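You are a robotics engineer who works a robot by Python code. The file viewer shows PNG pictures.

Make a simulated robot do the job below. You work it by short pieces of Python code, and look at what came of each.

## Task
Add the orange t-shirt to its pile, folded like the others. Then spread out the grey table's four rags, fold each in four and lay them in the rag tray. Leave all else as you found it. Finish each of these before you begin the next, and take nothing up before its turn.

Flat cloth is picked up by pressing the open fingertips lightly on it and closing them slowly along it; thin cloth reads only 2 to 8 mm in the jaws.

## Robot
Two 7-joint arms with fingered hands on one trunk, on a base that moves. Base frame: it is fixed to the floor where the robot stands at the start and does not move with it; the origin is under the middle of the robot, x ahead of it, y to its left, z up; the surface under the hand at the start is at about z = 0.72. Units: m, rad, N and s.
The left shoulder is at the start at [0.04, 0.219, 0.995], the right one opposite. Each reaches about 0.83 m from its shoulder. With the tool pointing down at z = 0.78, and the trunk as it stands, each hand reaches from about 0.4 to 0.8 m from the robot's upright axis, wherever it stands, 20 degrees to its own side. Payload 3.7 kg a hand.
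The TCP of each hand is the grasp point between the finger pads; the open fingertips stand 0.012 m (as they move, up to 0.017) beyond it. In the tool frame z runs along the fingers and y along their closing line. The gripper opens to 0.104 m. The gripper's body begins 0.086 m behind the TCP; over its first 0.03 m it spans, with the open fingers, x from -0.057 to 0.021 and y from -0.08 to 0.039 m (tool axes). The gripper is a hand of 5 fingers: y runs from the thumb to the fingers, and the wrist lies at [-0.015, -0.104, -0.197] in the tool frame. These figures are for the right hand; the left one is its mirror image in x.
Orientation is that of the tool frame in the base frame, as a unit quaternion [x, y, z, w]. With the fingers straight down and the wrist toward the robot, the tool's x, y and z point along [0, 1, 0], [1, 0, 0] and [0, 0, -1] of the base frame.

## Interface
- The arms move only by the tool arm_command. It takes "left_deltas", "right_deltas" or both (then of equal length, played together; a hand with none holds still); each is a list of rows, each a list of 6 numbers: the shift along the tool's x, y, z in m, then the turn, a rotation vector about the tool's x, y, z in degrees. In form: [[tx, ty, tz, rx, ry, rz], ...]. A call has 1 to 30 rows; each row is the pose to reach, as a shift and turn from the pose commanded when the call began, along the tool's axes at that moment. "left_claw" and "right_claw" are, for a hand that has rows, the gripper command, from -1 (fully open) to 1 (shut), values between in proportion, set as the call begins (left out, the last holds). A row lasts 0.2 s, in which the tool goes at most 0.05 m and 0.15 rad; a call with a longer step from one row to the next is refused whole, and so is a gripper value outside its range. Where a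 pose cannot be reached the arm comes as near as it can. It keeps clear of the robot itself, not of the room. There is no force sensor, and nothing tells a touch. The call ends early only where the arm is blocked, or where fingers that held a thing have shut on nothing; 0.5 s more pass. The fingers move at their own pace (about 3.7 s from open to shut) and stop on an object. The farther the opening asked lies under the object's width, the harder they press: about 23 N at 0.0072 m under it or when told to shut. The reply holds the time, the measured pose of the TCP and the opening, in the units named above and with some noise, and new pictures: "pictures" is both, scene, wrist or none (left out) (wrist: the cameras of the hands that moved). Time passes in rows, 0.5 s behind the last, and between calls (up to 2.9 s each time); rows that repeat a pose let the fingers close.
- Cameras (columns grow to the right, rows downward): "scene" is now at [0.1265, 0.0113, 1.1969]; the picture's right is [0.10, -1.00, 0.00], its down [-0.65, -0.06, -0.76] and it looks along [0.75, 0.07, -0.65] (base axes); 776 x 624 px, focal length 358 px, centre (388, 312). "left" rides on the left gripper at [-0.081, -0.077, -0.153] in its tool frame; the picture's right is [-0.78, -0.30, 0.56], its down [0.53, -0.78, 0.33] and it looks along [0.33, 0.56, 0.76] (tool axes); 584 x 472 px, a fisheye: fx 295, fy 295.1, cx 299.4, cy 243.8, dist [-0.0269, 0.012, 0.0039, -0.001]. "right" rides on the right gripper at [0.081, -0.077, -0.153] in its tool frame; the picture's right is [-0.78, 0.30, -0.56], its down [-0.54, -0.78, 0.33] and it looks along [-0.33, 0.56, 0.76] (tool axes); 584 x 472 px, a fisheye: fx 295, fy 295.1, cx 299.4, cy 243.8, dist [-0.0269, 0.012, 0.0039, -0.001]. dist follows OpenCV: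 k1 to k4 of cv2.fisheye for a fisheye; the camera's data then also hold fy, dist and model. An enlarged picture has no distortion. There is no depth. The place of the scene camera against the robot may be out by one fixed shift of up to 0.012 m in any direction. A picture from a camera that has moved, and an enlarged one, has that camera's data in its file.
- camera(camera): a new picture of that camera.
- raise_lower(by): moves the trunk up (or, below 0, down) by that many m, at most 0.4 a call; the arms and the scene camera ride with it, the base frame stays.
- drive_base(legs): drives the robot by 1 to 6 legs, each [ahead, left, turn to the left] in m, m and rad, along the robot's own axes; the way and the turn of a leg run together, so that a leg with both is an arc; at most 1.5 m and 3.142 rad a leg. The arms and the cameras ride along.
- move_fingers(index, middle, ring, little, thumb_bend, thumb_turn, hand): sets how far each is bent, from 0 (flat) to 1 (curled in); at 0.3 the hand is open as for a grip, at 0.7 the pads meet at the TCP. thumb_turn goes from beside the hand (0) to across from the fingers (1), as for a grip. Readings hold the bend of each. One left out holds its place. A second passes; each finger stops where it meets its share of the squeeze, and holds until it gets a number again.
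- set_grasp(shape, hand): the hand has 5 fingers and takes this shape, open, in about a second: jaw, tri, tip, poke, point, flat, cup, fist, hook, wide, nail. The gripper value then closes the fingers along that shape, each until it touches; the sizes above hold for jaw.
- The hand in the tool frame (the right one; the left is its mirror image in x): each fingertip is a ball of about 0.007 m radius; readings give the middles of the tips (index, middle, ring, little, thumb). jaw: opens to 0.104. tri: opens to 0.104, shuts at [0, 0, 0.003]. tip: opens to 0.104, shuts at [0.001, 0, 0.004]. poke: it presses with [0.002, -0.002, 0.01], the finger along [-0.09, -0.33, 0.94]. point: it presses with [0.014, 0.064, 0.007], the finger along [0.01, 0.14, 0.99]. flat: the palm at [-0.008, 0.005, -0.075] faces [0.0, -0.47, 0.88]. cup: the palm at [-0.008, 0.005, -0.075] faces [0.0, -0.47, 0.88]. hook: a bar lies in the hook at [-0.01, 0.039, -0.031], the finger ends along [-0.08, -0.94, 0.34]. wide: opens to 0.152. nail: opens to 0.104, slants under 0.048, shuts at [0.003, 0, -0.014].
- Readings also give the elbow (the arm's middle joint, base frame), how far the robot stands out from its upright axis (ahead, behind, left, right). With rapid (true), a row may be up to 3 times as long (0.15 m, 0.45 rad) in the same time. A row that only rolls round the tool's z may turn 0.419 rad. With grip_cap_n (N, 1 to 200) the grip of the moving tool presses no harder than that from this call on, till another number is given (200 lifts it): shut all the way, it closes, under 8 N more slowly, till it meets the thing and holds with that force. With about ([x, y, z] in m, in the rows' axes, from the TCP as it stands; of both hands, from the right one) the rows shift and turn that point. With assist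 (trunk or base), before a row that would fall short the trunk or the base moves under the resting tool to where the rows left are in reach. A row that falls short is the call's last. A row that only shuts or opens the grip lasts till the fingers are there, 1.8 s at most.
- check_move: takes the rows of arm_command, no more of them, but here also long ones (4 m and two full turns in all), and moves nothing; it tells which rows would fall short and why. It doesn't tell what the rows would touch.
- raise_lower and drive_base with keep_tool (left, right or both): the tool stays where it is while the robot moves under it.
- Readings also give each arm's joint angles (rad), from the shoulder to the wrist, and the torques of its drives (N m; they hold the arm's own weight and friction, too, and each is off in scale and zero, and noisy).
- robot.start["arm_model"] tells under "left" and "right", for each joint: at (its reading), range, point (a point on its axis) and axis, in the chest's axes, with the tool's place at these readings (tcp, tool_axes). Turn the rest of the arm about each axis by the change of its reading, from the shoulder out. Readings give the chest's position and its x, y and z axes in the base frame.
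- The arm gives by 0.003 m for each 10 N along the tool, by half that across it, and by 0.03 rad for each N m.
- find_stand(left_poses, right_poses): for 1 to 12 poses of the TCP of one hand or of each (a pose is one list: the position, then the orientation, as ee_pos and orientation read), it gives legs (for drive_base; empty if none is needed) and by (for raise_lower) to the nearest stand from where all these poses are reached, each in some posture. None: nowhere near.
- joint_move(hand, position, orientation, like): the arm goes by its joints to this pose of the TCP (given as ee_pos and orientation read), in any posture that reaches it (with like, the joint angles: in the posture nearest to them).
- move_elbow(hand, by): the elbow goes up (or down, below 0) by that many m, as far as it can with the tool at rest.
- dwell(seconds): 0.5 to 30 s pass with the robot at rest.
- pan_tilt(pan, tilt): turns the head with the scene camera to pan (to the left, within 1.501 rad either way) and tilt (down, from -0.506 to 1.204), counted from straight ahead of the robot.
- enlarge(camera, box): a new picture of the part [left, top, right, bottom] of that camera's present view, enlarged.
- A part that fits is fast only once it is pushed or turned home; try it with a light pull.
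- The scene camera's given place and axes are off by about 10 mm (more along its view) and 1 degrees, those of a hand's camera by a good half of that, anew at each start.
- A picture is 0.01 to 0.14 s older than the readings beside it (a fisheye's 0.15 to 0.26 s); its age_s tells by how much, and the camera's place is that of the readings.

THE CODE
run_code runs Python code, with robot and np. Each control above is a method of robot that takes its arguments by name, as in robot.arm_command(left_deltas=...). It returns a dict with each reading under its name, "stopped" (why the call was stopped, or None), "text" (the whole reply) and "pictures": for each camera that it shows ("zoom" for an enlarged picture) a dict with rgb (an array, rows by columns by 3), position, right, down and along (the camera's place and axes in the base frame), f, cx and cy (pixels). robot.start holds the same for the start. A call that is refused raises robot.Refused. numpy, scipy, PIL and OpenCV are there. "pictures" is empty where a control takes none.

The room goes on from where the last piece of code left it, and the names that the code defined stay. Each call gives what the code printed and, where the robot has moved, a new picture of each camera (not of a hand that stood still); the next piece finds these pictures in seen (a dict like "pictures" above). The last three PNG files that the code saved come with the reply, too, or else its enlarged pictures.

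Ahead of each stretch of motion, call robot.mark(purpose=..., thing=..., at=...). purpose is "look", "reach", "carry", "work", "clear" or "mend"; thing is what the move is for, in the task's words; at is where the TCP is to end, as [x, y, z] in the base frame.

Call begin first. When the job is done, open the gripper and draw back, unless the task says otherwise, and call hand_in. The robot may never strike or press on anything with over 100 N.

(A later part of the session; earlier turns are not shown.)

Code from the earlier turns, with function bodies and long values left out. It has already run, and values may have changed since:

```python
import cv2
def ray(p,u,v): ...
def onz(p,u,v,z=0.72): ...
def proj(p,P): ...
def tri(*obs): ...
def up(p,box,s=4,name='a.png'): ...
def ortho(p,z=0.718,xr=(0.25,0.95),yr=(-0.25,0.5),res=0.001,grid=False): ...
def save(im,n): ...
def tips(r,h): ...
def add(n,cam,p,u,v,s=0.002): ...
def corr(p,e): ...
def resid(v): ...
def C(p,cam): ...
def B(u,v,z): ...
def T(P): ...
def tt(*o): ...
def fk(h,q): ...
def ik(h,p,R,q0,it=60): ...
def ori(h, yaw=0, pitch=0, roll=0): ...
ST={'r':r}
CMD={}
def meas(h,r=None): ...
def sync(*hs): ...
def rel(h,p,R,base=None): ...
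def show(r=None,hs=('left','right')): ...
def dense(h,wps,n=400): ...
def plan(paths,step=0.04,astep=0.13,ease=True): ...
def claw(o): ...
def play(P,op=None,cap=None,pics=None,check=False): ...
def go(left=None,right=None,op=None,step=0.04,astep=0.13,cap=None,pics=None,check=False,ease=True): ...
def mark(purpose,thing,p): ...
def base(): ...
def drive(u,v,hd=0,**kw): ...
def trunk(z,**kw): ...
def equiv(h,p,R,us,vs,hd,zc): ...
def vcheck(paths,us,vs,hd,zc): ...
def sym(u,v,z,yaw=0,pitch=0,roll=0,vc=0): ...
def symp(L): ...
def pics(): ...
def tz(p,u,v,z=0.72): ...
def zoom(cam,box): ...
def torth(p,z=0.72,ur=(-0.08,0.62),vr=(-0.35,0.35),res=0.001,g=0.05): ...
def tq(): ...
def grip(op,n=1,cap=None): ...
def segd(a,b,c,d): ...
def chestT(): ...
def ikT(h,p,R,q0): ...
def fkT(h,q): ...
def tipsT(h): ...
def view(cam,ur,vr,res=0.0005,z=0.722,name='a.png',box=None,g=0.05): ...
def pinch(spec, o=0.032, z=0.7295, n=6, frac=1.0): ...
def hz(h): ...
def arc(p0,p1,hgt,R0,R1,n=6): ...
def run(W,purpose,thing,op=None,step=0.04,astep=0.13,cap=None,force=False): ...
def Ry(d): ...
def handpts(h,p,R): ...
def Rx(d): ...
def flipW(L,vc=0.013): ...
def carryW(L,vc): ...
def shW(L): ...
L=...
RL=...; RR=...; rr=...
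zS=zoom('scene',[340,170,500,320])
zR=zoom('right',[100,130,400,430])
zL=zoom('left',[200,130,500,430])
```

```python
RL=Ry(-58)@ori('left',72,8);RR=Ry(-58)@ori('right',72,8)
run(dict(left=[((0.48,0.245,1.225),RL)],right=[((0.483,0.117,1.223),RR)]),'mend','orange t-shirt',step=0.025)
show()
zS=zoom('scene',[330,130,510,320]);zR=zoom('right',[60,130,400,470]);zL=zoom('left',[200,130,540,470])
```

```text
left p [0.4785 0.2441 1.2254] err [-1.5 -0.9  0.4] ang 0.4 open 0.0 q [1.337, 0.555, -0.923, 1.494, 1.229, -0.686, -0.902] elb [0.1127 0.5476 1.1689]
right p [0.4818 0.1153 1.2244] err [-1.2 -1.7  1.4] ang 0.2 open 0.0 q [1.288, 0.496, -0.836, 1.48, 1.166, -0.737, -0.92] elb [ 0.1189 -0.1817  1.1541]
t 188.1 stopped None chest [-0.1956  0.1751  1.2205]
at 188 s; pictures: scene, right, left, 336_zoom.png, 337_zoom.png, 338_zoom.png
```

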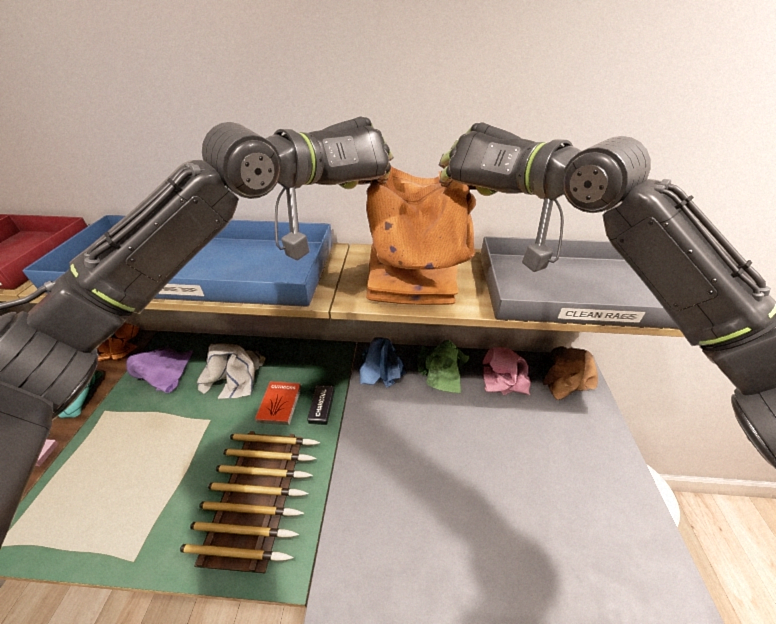

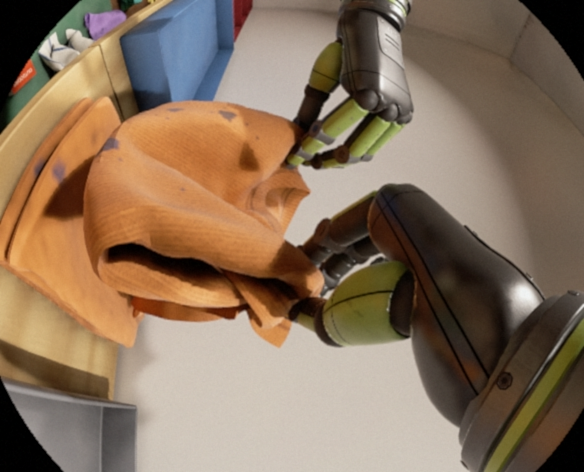

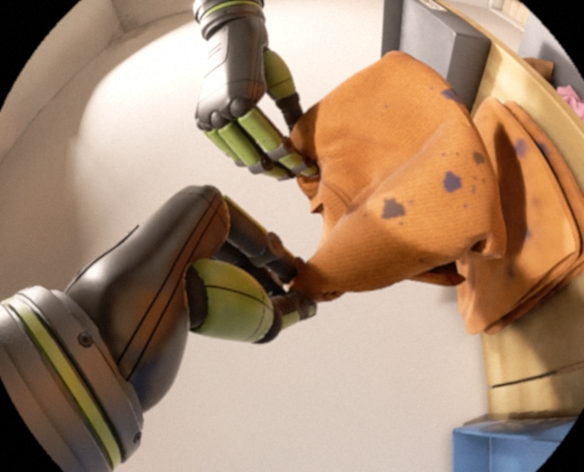

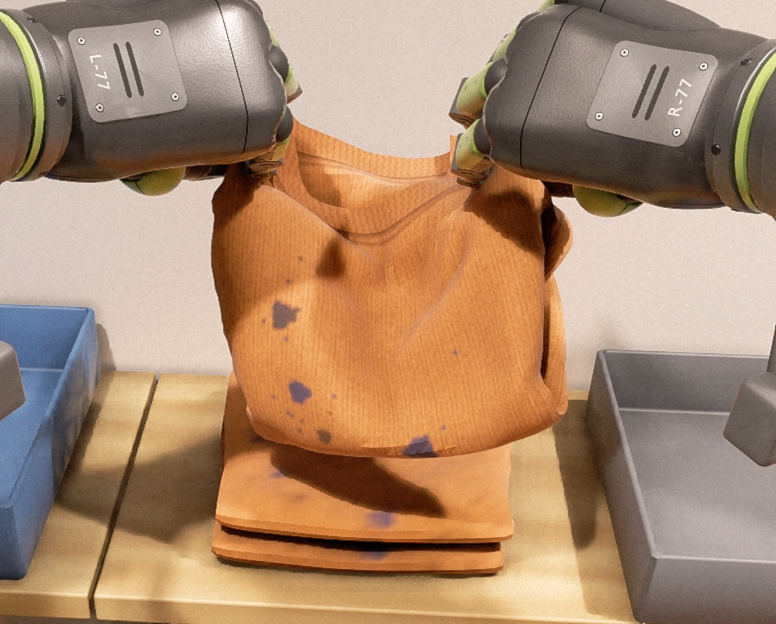

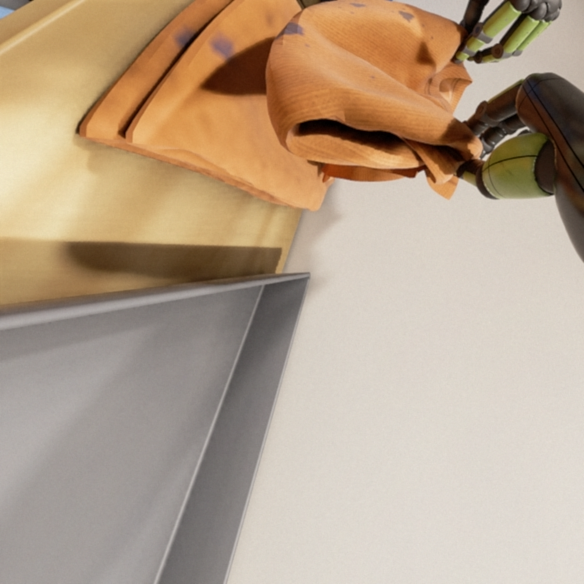

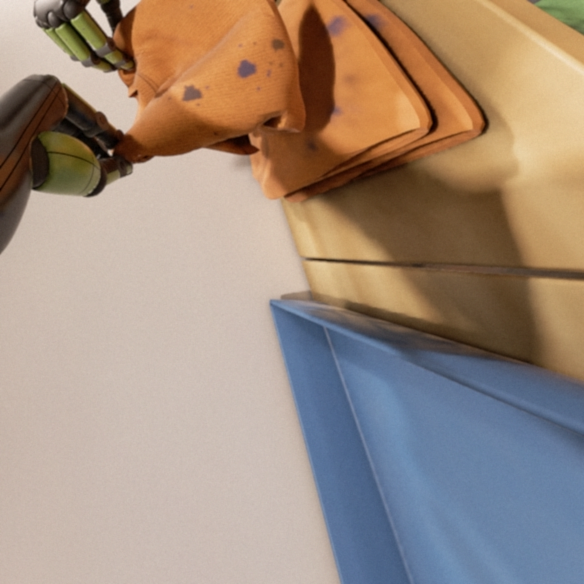

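```python
def sh2(L):
    return {'left':[((u,vc+v,z),Ry(th)@Rx(-ph)@ori('left',72,8)) for u,vc,v,z,th,ph in L],'right':[((u,vc-v,z),Ry(th)@Rx(ph)@ori('right',72,8)) for u,vc,v,z,th,ph in L]}
run(sh2([(0.44,0.18,0.065,1.29,-65,0),(0.36,0.18,0.065,1.30,-72,3),(0.28,0.178,0.065,1.27,-78,8)]),'mend','orange t-shirt',step=0.035)
mark('mend','orange t-shirt',(0.15,-0.065,1.1))
drive(-0.33,0.0,0)
trunk(1.05)
L=[(0.24,0.0,0.065,1.0,-85,15),(0.25,0.0,0.065,0.90,-95,20),(0.19,0.0,0.065,0.865,-110,25),(0.12,0.0,0.065,0.84,-118,25)]
for p,R in sh2(L)['left']:
    a,w,c=handpts('left',p,R);print('low',a[:,2].min().round(3),'wrist',w,'cam',c)
go(**sh2(L),check=True)
show()
```

```text
base [-0.326  0.002 -0.403] None
trunk [-0.0124, 0.1632, 1.0493] None
low 0.962 wrist [0.0971 0.236  0.9864] cam [0.1126 0.1669 0.9036]
low 0.848 wrist [0.127  0.2477 0.8631] cam [0.1506 0.1768 0.7837]
low 0.799 wrist [0.0962 0.2579 0.8032] cam [0.1337 0.1859 0.7304]
low 0.768 wrist [0.0357 0.2579 0.7657] cam [0.0829 0.1859 0.6989]
11 rows: every row is in reach
left fingertips at the last pose, as now bent (base frame): [[0.44, 0.169, 0.834], [0.438, 0.181, 0.851], [0.43, 0.187, 0.863], [0.416, 0.198, 0.872], [0.446, 0.182, 0.839]]
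right fingertips at the last pose, as now bent (base frame): [[0.425, 0.065, 0.833], [0.422, 0.056, 0.851], [0.415, 0.044, 0.865], [0.398, 0.035, 0.872], [0.43, 0.047, 0.839]]
left p [0.1513 0.0664 1.1008] err [0. 0. 0.] ang 0.0 open 0.0 q [1.051, 0.881, -0.705, 2.323, 0.805, -0.618, -0.499] elb [-0.0942  0.4577  0.958 ]
right p [ 0.1505 -0.0634  1.1013] err [0. 0. 0.] ang 0.0 open 0.0 q [1.007, 0.841, -0.651, 2.323, 0.824, -0.651, -0.553] elb [-0.094  -0.446   0.9461]
t 195.8 stopped None chest [-0.3259  0.0027  1.0493]
at 196 s; pictures: scene, right, left
```

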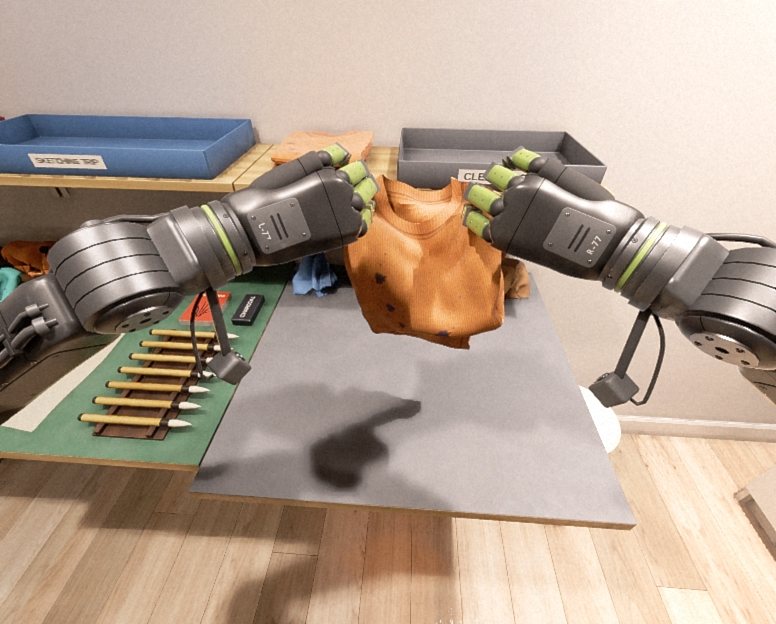

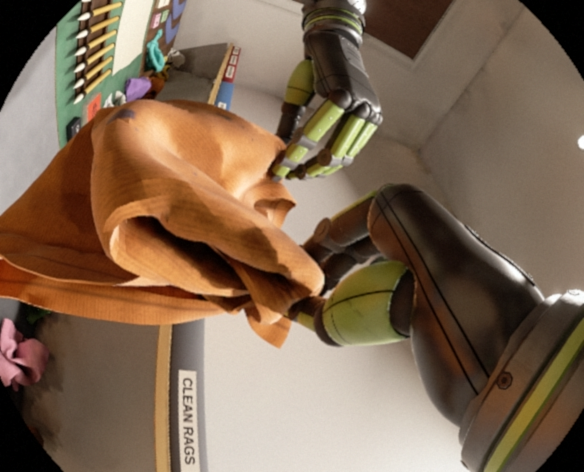

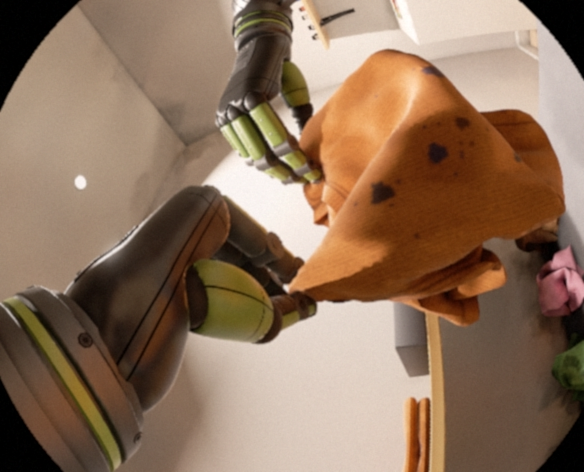

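```python
L=[(0.24,0.0,0.065,1.02,-76,8),(0.29,0.0,0.065,0.96,-72,8),(0.25,0.0,0.065,0.905,-70,8),(0.18,0.0,0.066,0.85,-66,6),(0.10,0.0,0.068,0.80,-55,3),(0.075,0.0,0.068,0.775,-45,0)]
for p,R in sh2(L)['left']:
    a,w,c=handpts('left',p,R);print('far',a[:,0].max().round(3),'low',a[:,2].min().round(3),'wrist',w,'cam',c)
run(sh2(L),'mend','orange t-shirt',step=0.03)
show()
zS=zoom('scene',[280,290,540,500])
```

```text
far 0.235 low 0.999 wrist [0.0775 0.2175 1.0337] cam [0.0879 0.1517 0.9475]
far 0.289 low 0.943 wrist [0.1289 0.2175 0.985 ] cam [0.1332 0.1517 0.8982]
far 0.251 low 0.889 wrist [0.0899 0.2175 0.9356] cam [0.0912 0.1517 0.8487]
far 0.185 low 0.838 wrist [0.0176 0.2128 0.8938] cam [0.015  0.1481 0.8062]
far 0.116 low 0.799 wrist [-0.0572  0.2059  0.8783] cam [-0.0737  0.143   0.7908]
far 0.101 low 0.775 wrist [-0.0711  0.1967  0.8843] cam [-0.1003  0.1357  0.7988]
left p [0.0761 0.067  0.7732] err [ 1.1 -1.  -1.8] ang 0.2 open 0.0 q [0.091, 0.7, -0.606, 2.346, 0.45, -0.696, -0.586] elb [-0.2466  0.4171  0.8022]
right p [ 0.0764 -0.0676  0.7739] err [ 1.4  0.4 -1.1] ang 0.3 open 0.0 q [0.065, 0.681, -0.562, 2.342, 0.504, -0.702, -0.656] elb [-0.256  -0.4084  0.798 ]
t 201.2 stopped None chest [-0.3275  0.0027  1.0493]
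at 201 s; pictures: scene, right, left, 348_zoom.png
```

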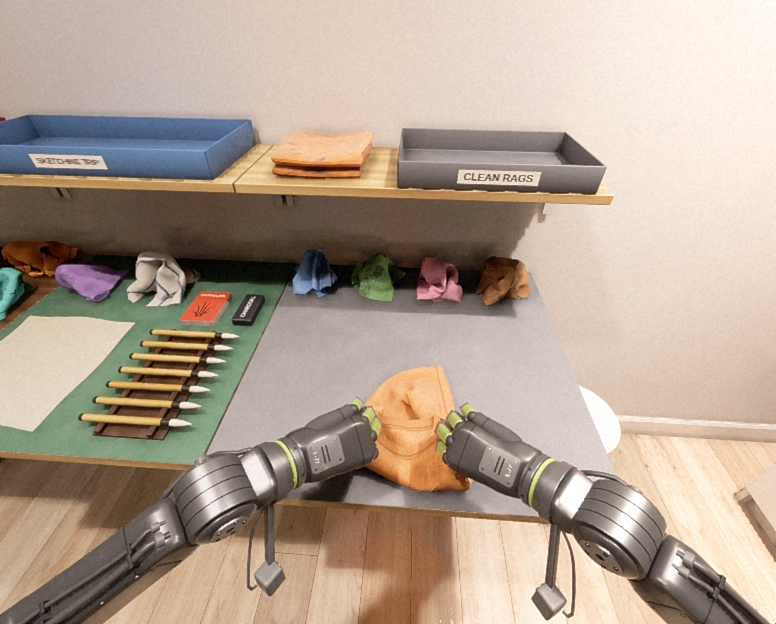

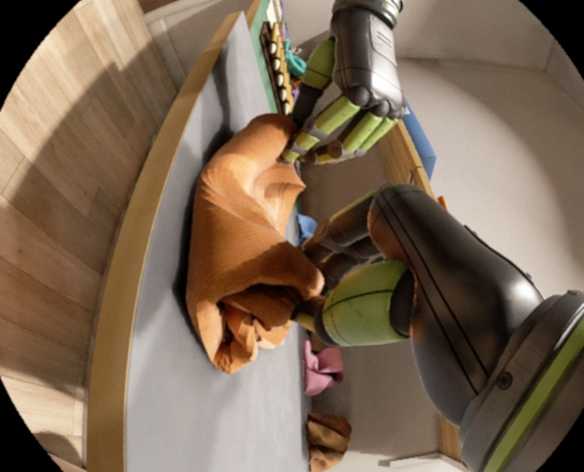

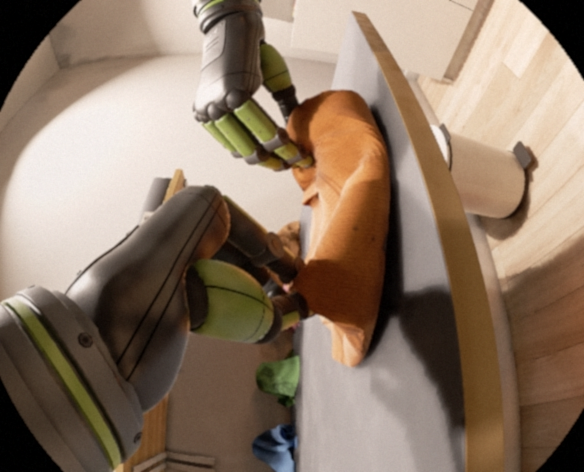

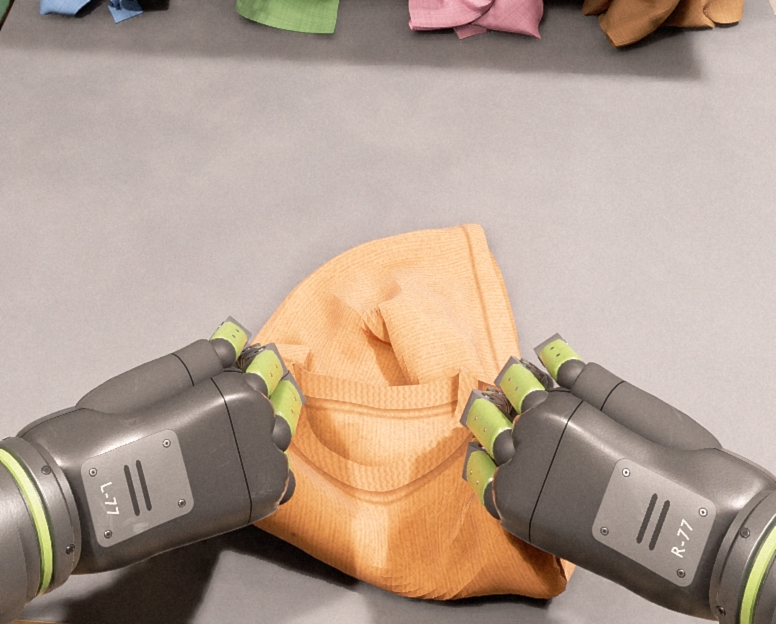

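```python
mark('mend','orange t-shirt',(0.1,-0.17,0.85))
play(plan(sh2([(0.07,0.0,0.072,0.777,-43,0),(0.066,0.0,0.082,0.783,-40,0)]),0.003,0.05),{'left':0.04,'right':0.04})
run(dict(left=[((0.065,0.11,0.81),Ry(-30)@ori('left',70,8)),((0.11,0.19,0.85),ori('left',60))],right=[((0.065,-0.11,0.81),Ry(-30)@ori('right',70,8)),((0.11,-0.19,0.85),ori('right',60))]),'mend','orange t-shirt')
show()
zS=zoom('scene',[320,345,500,505]);zR=zoom('right',[100,100,340,320]);zL=zoom('left',[260,100,500,320])
```

```text
left p [0.1108 0.189  0.8484] err [ 0.8 -1.  -1.6] ang 0.1 open 0.0394 q [0.757, 0.86, -0.51, 2.005, 1.388, -1.464, -0.232] elb [-0.1259  0.4545  0.906 ]
right p [ 0.1104 -0.1901  0.8487] err [ 0.4 -0.1 -1.3] ang 0.4 open 0.041 q [0.737, 0.841, -0.471, 1.998, 1.379, -1.491, -0.25] elb [-0.1293 -0.4478  0.8999]
t 205.3 stopped None chest [-0.3261  0.0027  1.0496]
at 205 s; pictures: scene, right, left, 353_zoom.png, 354_zoom.png, 355_zoom.png
```

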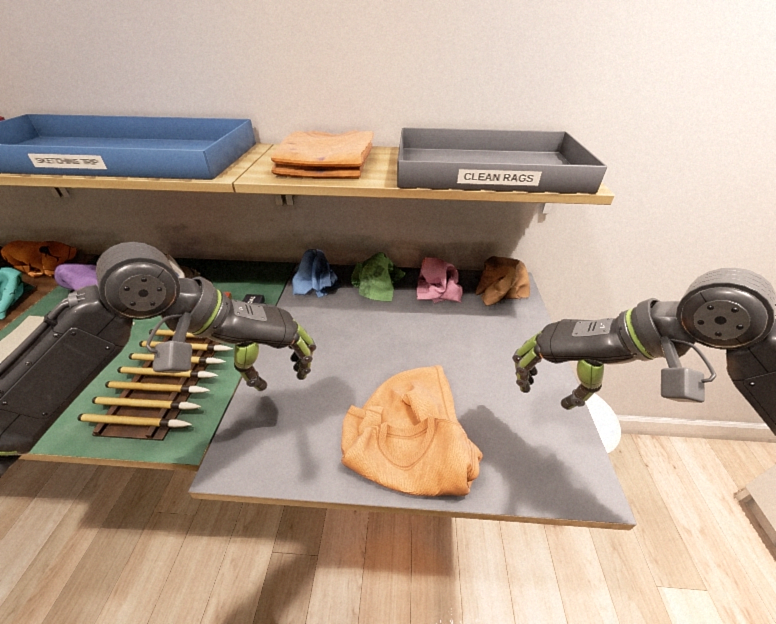

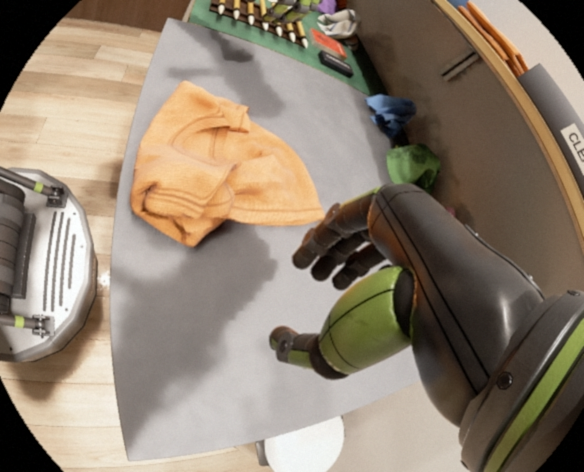

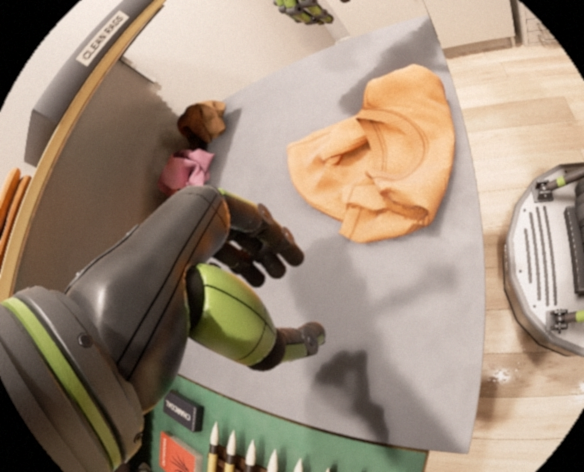

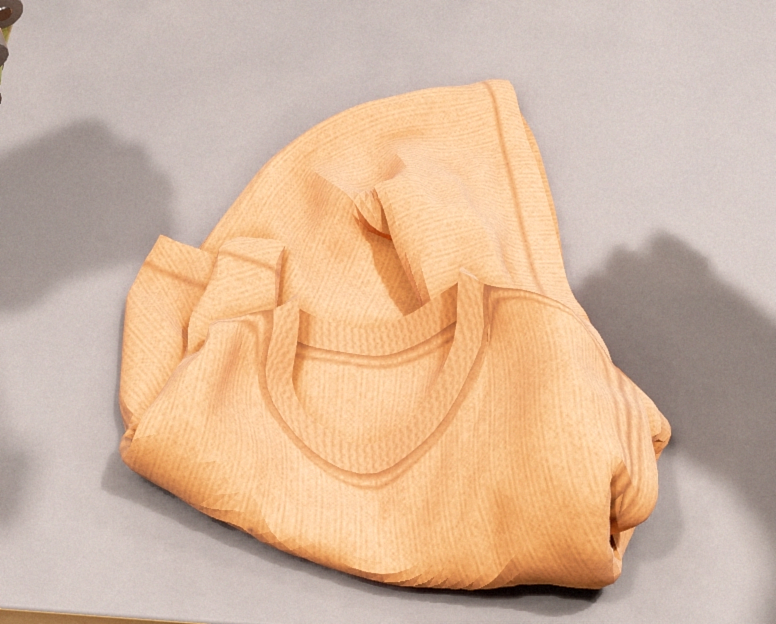

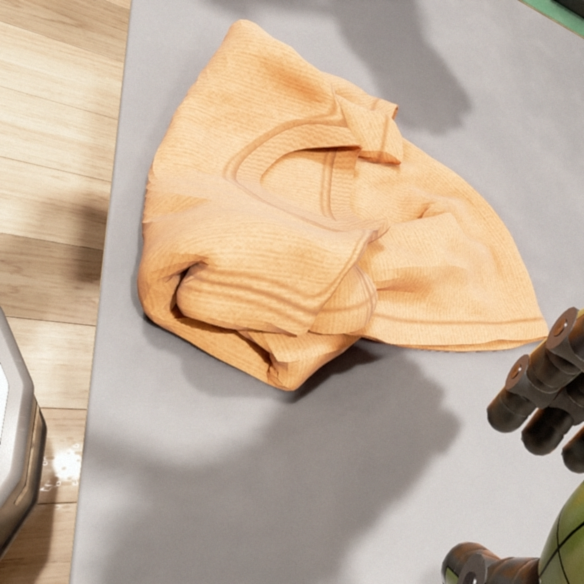

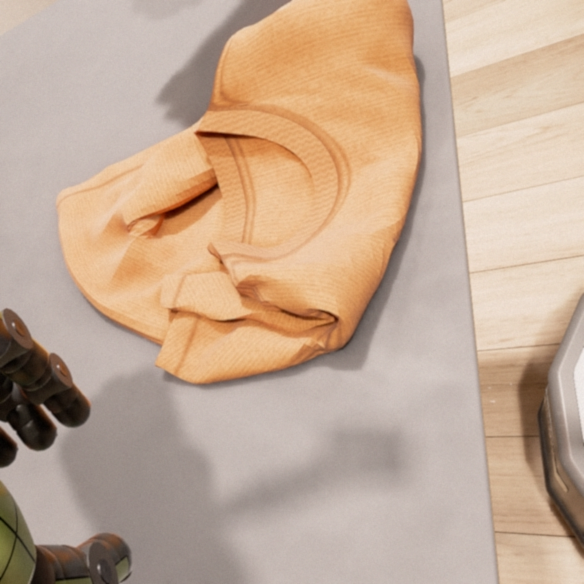

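```python
print('corner',tt((zS,510,80),(zR,548,338),(zL,58,195)))
print('hem pt',tz(zS,565,280,0.725),tz(zR,400,349,0.725))
view('scene',(0.0,0.32),(-0.18,0.14),0.0005,name='c.png')
R_=ori('left',78)
run(dict(left=[((0.22,0.02,0.81),ori('left',72)),((0.25,-0.058,0.76),R_)],right=[((0.1,-0.23,0.86),ori('right',55)),((0.1,-0.25,0.86),ori('right',55))]),'mend','orange t-shirt',op={'left':0.042})
show()
view('left',(0.15,0.35),(-0.17,0.03),0.0004,name='a.png');
```

```text
corner (array([ 0.2587, -0.062 ,  0.7251]), array([0.0024, 0.0022, 0.0003]))
hem pt [ 0.1479 -0.0807  0.725 ] [ 0.1388 -0.0852  0.725 ]
left p [ 0.2503 -0.0598  0.7586] err [ 0.3 -1.8 -1.4] ang 0.3 open 0.0413 q [1.096, 0.024, -0.859, 0.932, 1.192, -1.262, -0.733] elb [0.0015 0.2132 0.917 ]
right p [ 0.1    -0.2505  0.8591] err [-0.  -0.5 -0.9] ang 0.3 open 0.041 q [0.637, 1.004, -0.337, 2.009, 1.478, -1.459, -0.286] elb [-0.1689 -0.4807  0.9202]
t 208.0 stopped None chest [-0.3253  0.001   1.0494]
at 208 s; pictures: scene, right, left, c.png, a.png
```

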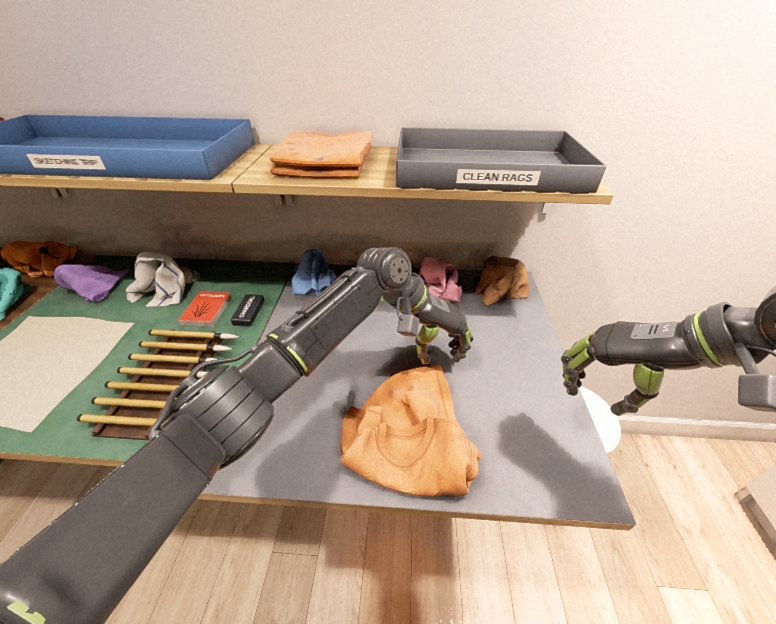

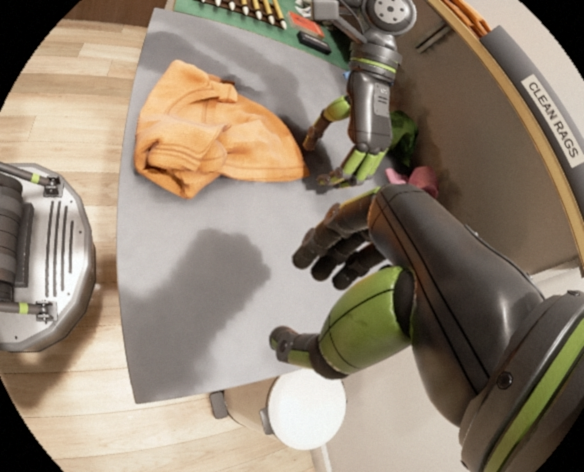

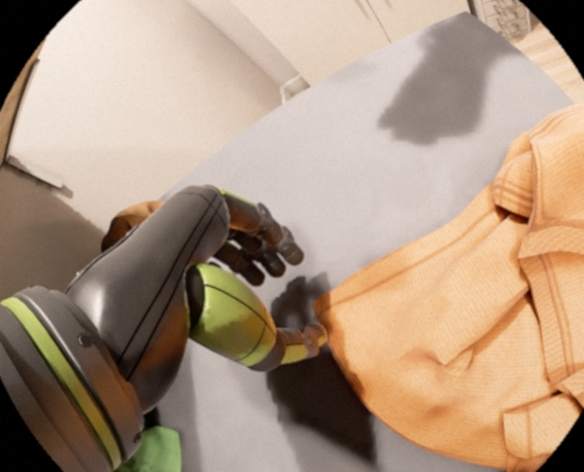

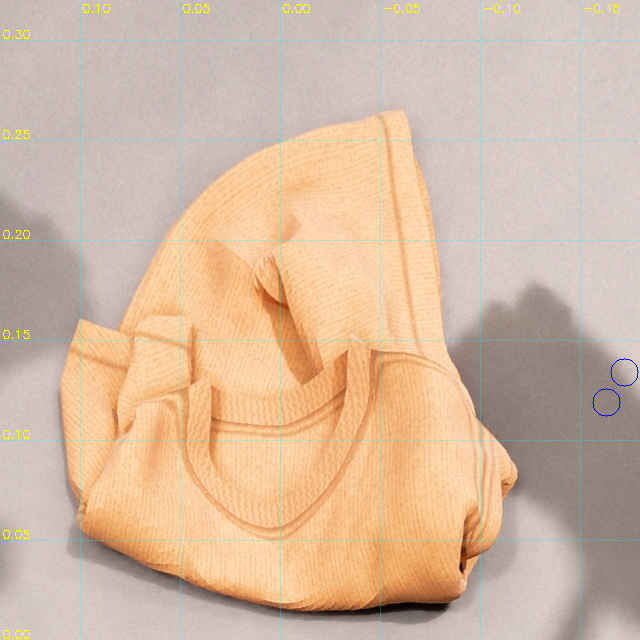

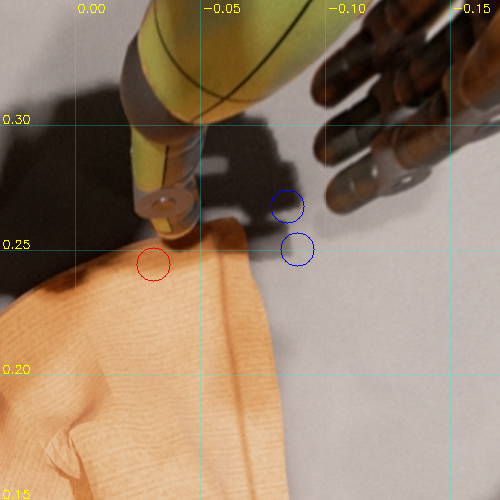

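```python
mark('mend','orange t-shirt',(0.236,-0.048,0.729))
pinch({'left':(0.237,-0.062,R_,-1)},o=0.042,z=0.7285,n=7,frac=0.7)
save(hz('left')['rgb'],'a.png')
run(dict(left=[((0.235,-0.04,0.78),R_),((0.2,0.0,0.92),ori('left',55)),((0.16,0.06,1.10),ori('left',35,15))]),'mend','orange t-shirt',step=0.035)
show()
save(zoom('scene',[250,150,520,520])['rgb'],'b.png')
```

```text
left touch err [ 1.1 -1.2  2.3]
left open 0.0 tips [[-0.0047, 0.0019, 0.0035], [0.0114, 0.0006, 0.004], [0.0273, -0.0006, 0.0001], [0.0432, 0.0022, -0.0124], [0.0006, -0.0098, 0.0036]]
left p [0.1599 0.0597 1.0983] err [-0.1 -0.3 -1.7] ang 0.3 open 0.0 q [1.447, 0.41, -0.607, 1.866, 1.1, -1.744, 0.503] elb [0.0091 0.3367 1.0302]
right p [ 0.0999 -0.2501  0.8588] err [-0.1 -0.1 -1.2] ang 0.3 open 0.041 q [0.627, 0.991, -0.321, 2.009, 1.471, -1.47, -0.29] elb [-0.1692 -0.4789  0.9169]
t 214.8 stopped None chest [-0.3255  0.0017  1.0498]
at 215 s; pictures: scene, left, a.png, b.png
```

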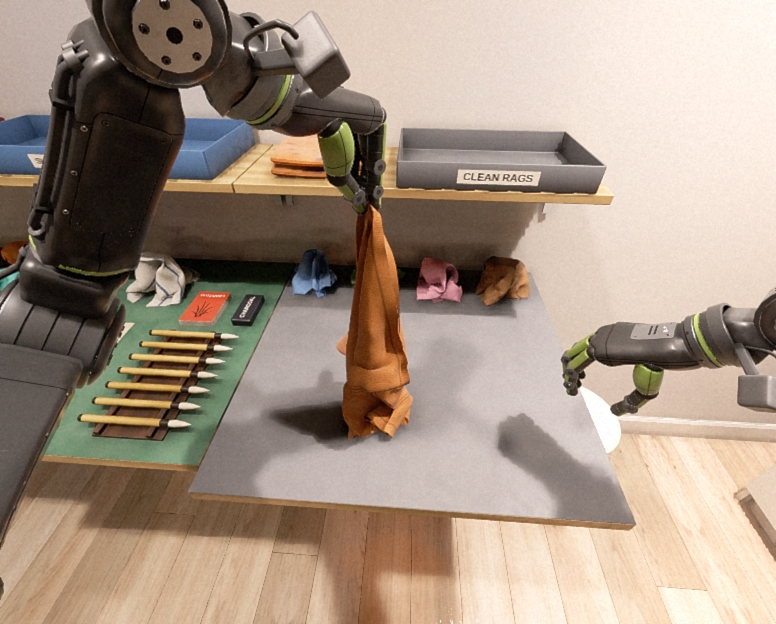

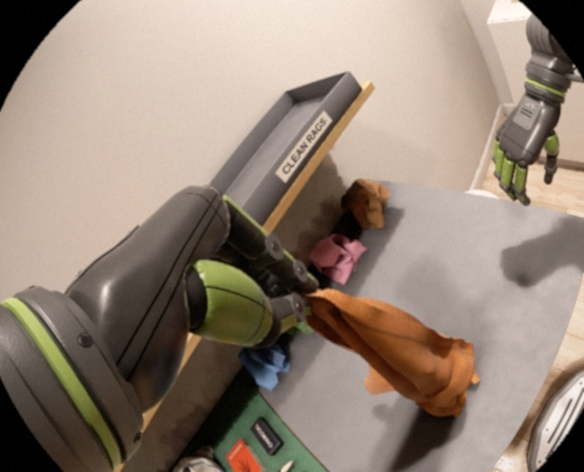

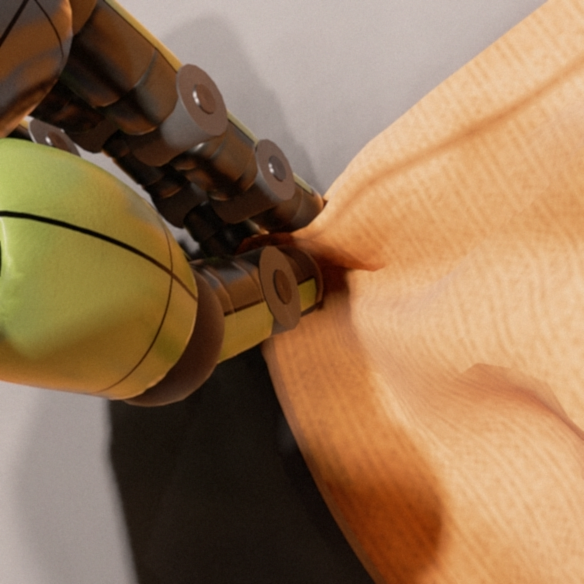

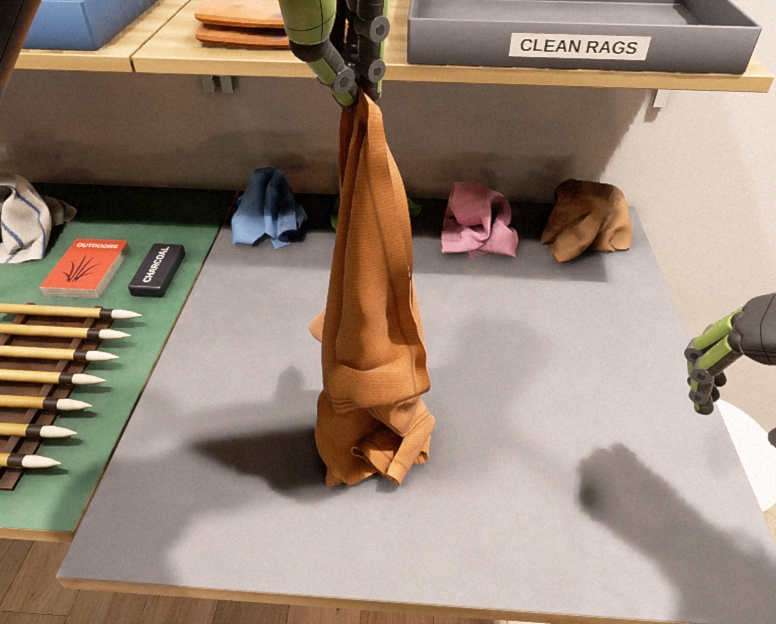

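```python
zS=zoom('scene',[320,310,440,445]);zR=zoom('right',[100,0,340,220]);zL=zoom('left',[340,280,500,430])
```

```text
at 218 s; pictures: 371_zoom.png, 372_zoom.png, 373_zoom.png
```

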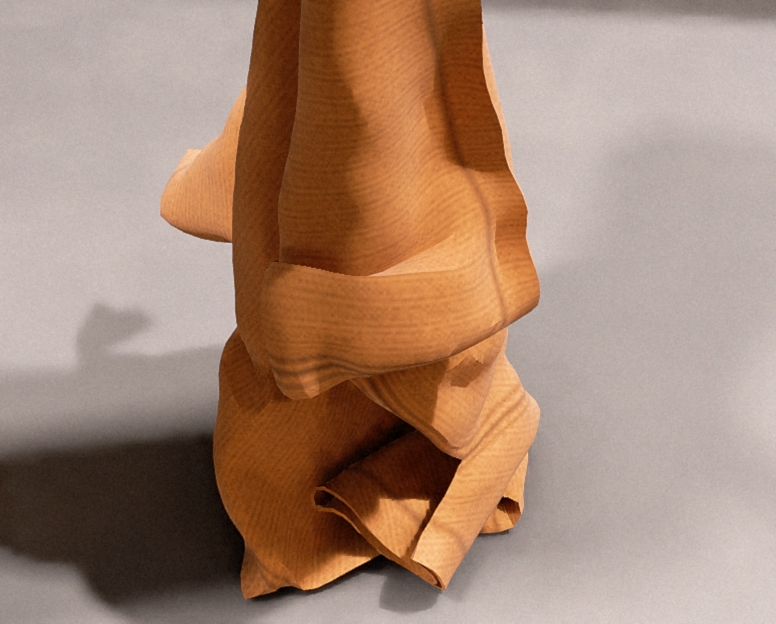

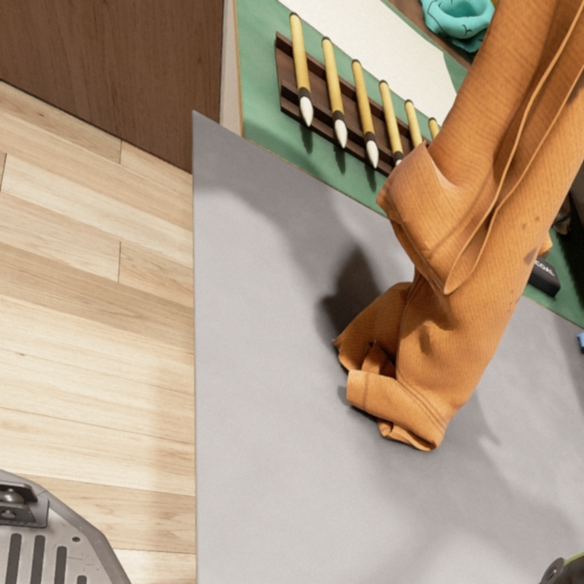

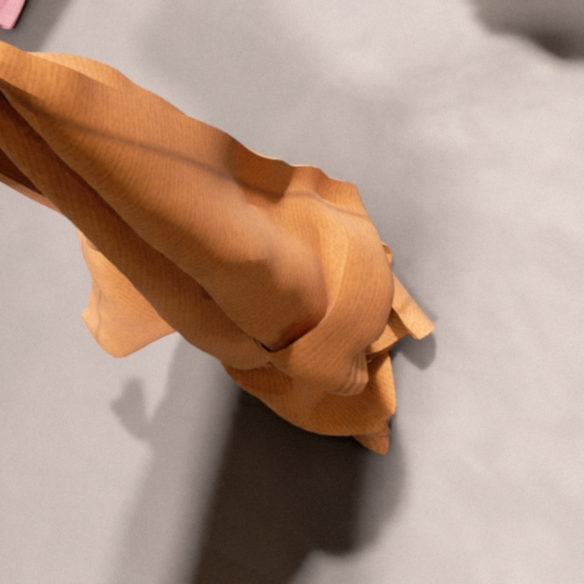

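```python
X,e=tt((zS,537,303),(zR,447,293));print(X,e,np.linalg.norm(X-meas('left')[0]))
print(tt((zS,537,303),(zL,372,222)))
print('hem mid',tt((zS,527,212),(zR,497,208)))
print('fold L',tt((zS,272,263),(zR,424,142)),tt((zS,272,263),(zL,272,352)))
zR2=zoom('right',[235,30,335,130]);zS2=zoom('scene',[350,350,420,405])
```

```text
[ 0.1217 -0.0015  0.8562] [0.002 0.002] 0.25256305227527953
(array([0.1089, 0.0043, 0.8728]), array([0.0054, 0.0054]))
hem mid (array([0.1241, 0.0032, 0.9019]), array([0.003, 0.003]))
fold L (array([0.1078, 0.0777, 0.8835]), array([0.0026, 0.0026])) (array([0.116 , 0.0782, 0.8781]), array([0.0006, 0.0006]))
at 218 s; pictures: 374_zoom.png, 375_zoom.png
```

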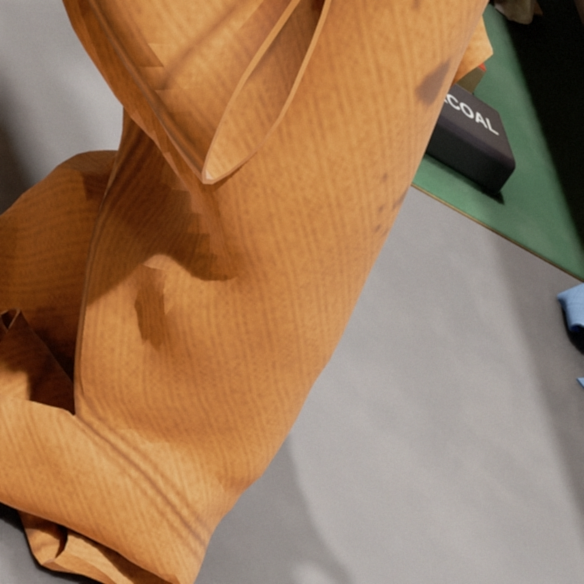

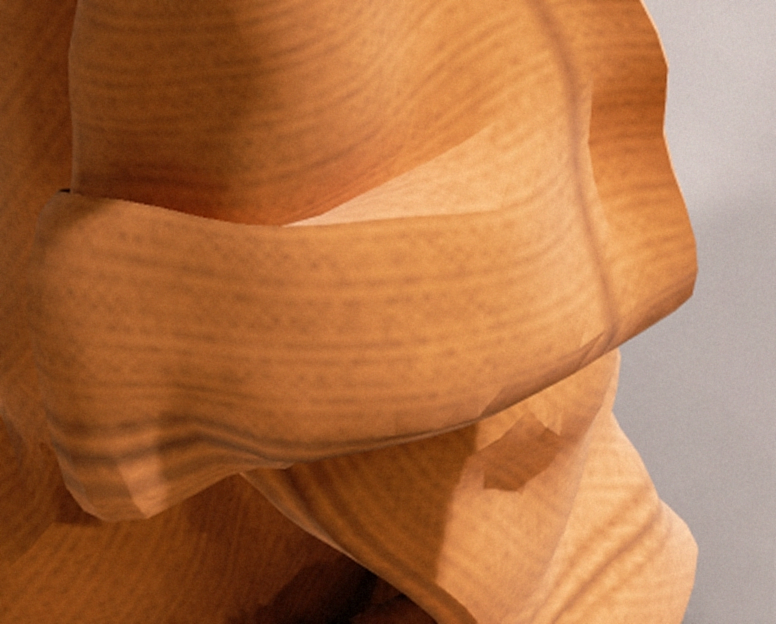

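```python
RR=Rx(70)@ori('right',0)
print(handpts('right',(0.118,0.012,0.877),RR)[1:])
run(dict(right=[((0.11,-0.15,0.89),Rx(40)@ori('right',25)),((0.115,-0.045,0.895),RR)]),'mend','orange t-shirt',op={'right':0.034})
show()
def overlay(p,h,pts=None):
    im=p['rgb'].copy()
    for i,t in enumerate(tipsT(h) if pts is None else pts):
        q=proj(p,B(*t))[0];cv2.circle(im,(int(q[0]),int(q[1])),5,(255,0,0) if i==4 else (0,0,255),1)
    return im
def tips_at(h,p,R): return np.array(p)+np.array(ST['r'][h+'_fingertips'])@R.T
tp=tips_at('right',(0.12,0.01,0.877),RR)
zR=zoom('right',[150,150,390,390]);zS=zoom('scene',[330,320,450,430])
save(overlay(zR,'right',tp),'a.png');save(overlay(zS,'right',tp),'b.png')
```

```text
(array([ 0.014 , -0.1782,  0.9303]), array([ 0.041 , -0.1041,  1.0054]))
left p [0.16   0.0603 1.0983] err [-0.   0.3 -1.7] ang 0.3 open 0.0 q [1.447, 0.41, -0.607, 1.864, 1.1, -1.744, 0.503] elb [0.0091 0.3367 1.0302]
right p [ 0.1153 -0.0447  0.8945] err [ 0.3  0.3 -0.5] ang 0.1 open 0.0326 q [0.264, 0.487, -0.253, 2.194, 1.025, -0.972, 1.079] elb [-0.1964 -0.3612  0.7832]
t 220.5 stopped None chest [-0.3259  0.0023  1.0499]
at 221 s; pictures: scene, right, a.png, b.png
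```

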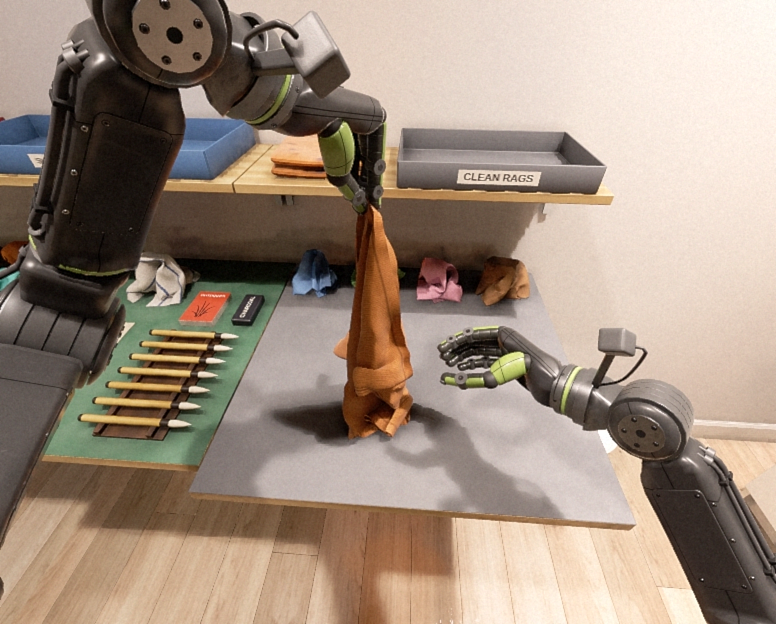

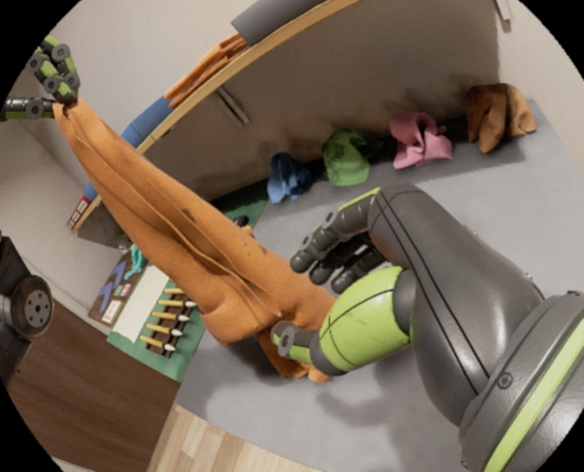

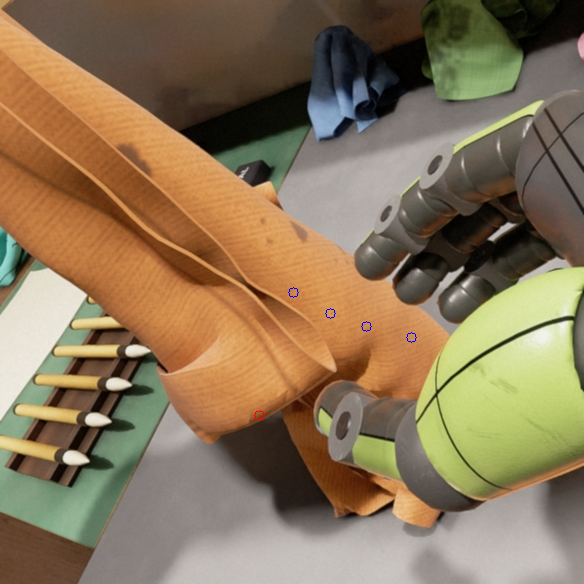

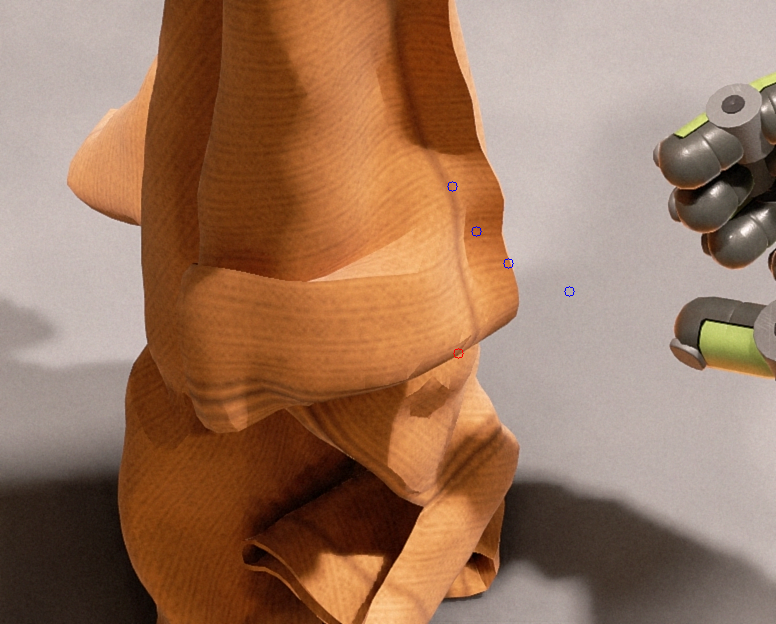

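```python
print(tt((zS,517,314),(zR,335,369)))
run(dict(right=[((0.119,-0.012,0.882),RR),((0.12,0.012,0.875),RR)]),'mend','orange t-shirt',step=0.018)
save(hz('right')['rgb'],'a.png')
rr=grip({'right':0},1);print(rr['right_fingertips'])
save(hz('right')['rgb'],'b.png');save(zoom('scene',[330,320,450,430])['rgb'],'c.png')
```

```text
(array([ 0.1204, -0.0014,  0.8619]), array([0.0004, 0.0004]))
[[0.0072, 0.0027, 0.0049], [-0.007, 0.0001, 0.0053], [-0.0271, -0.0002, -0.0001], [-0.0426, 0.0032, -0.0122], [0.0004, -0.0028, 0.0047]]
at 225 s; pictures: scene, right, a.png, b.png, c.png
```

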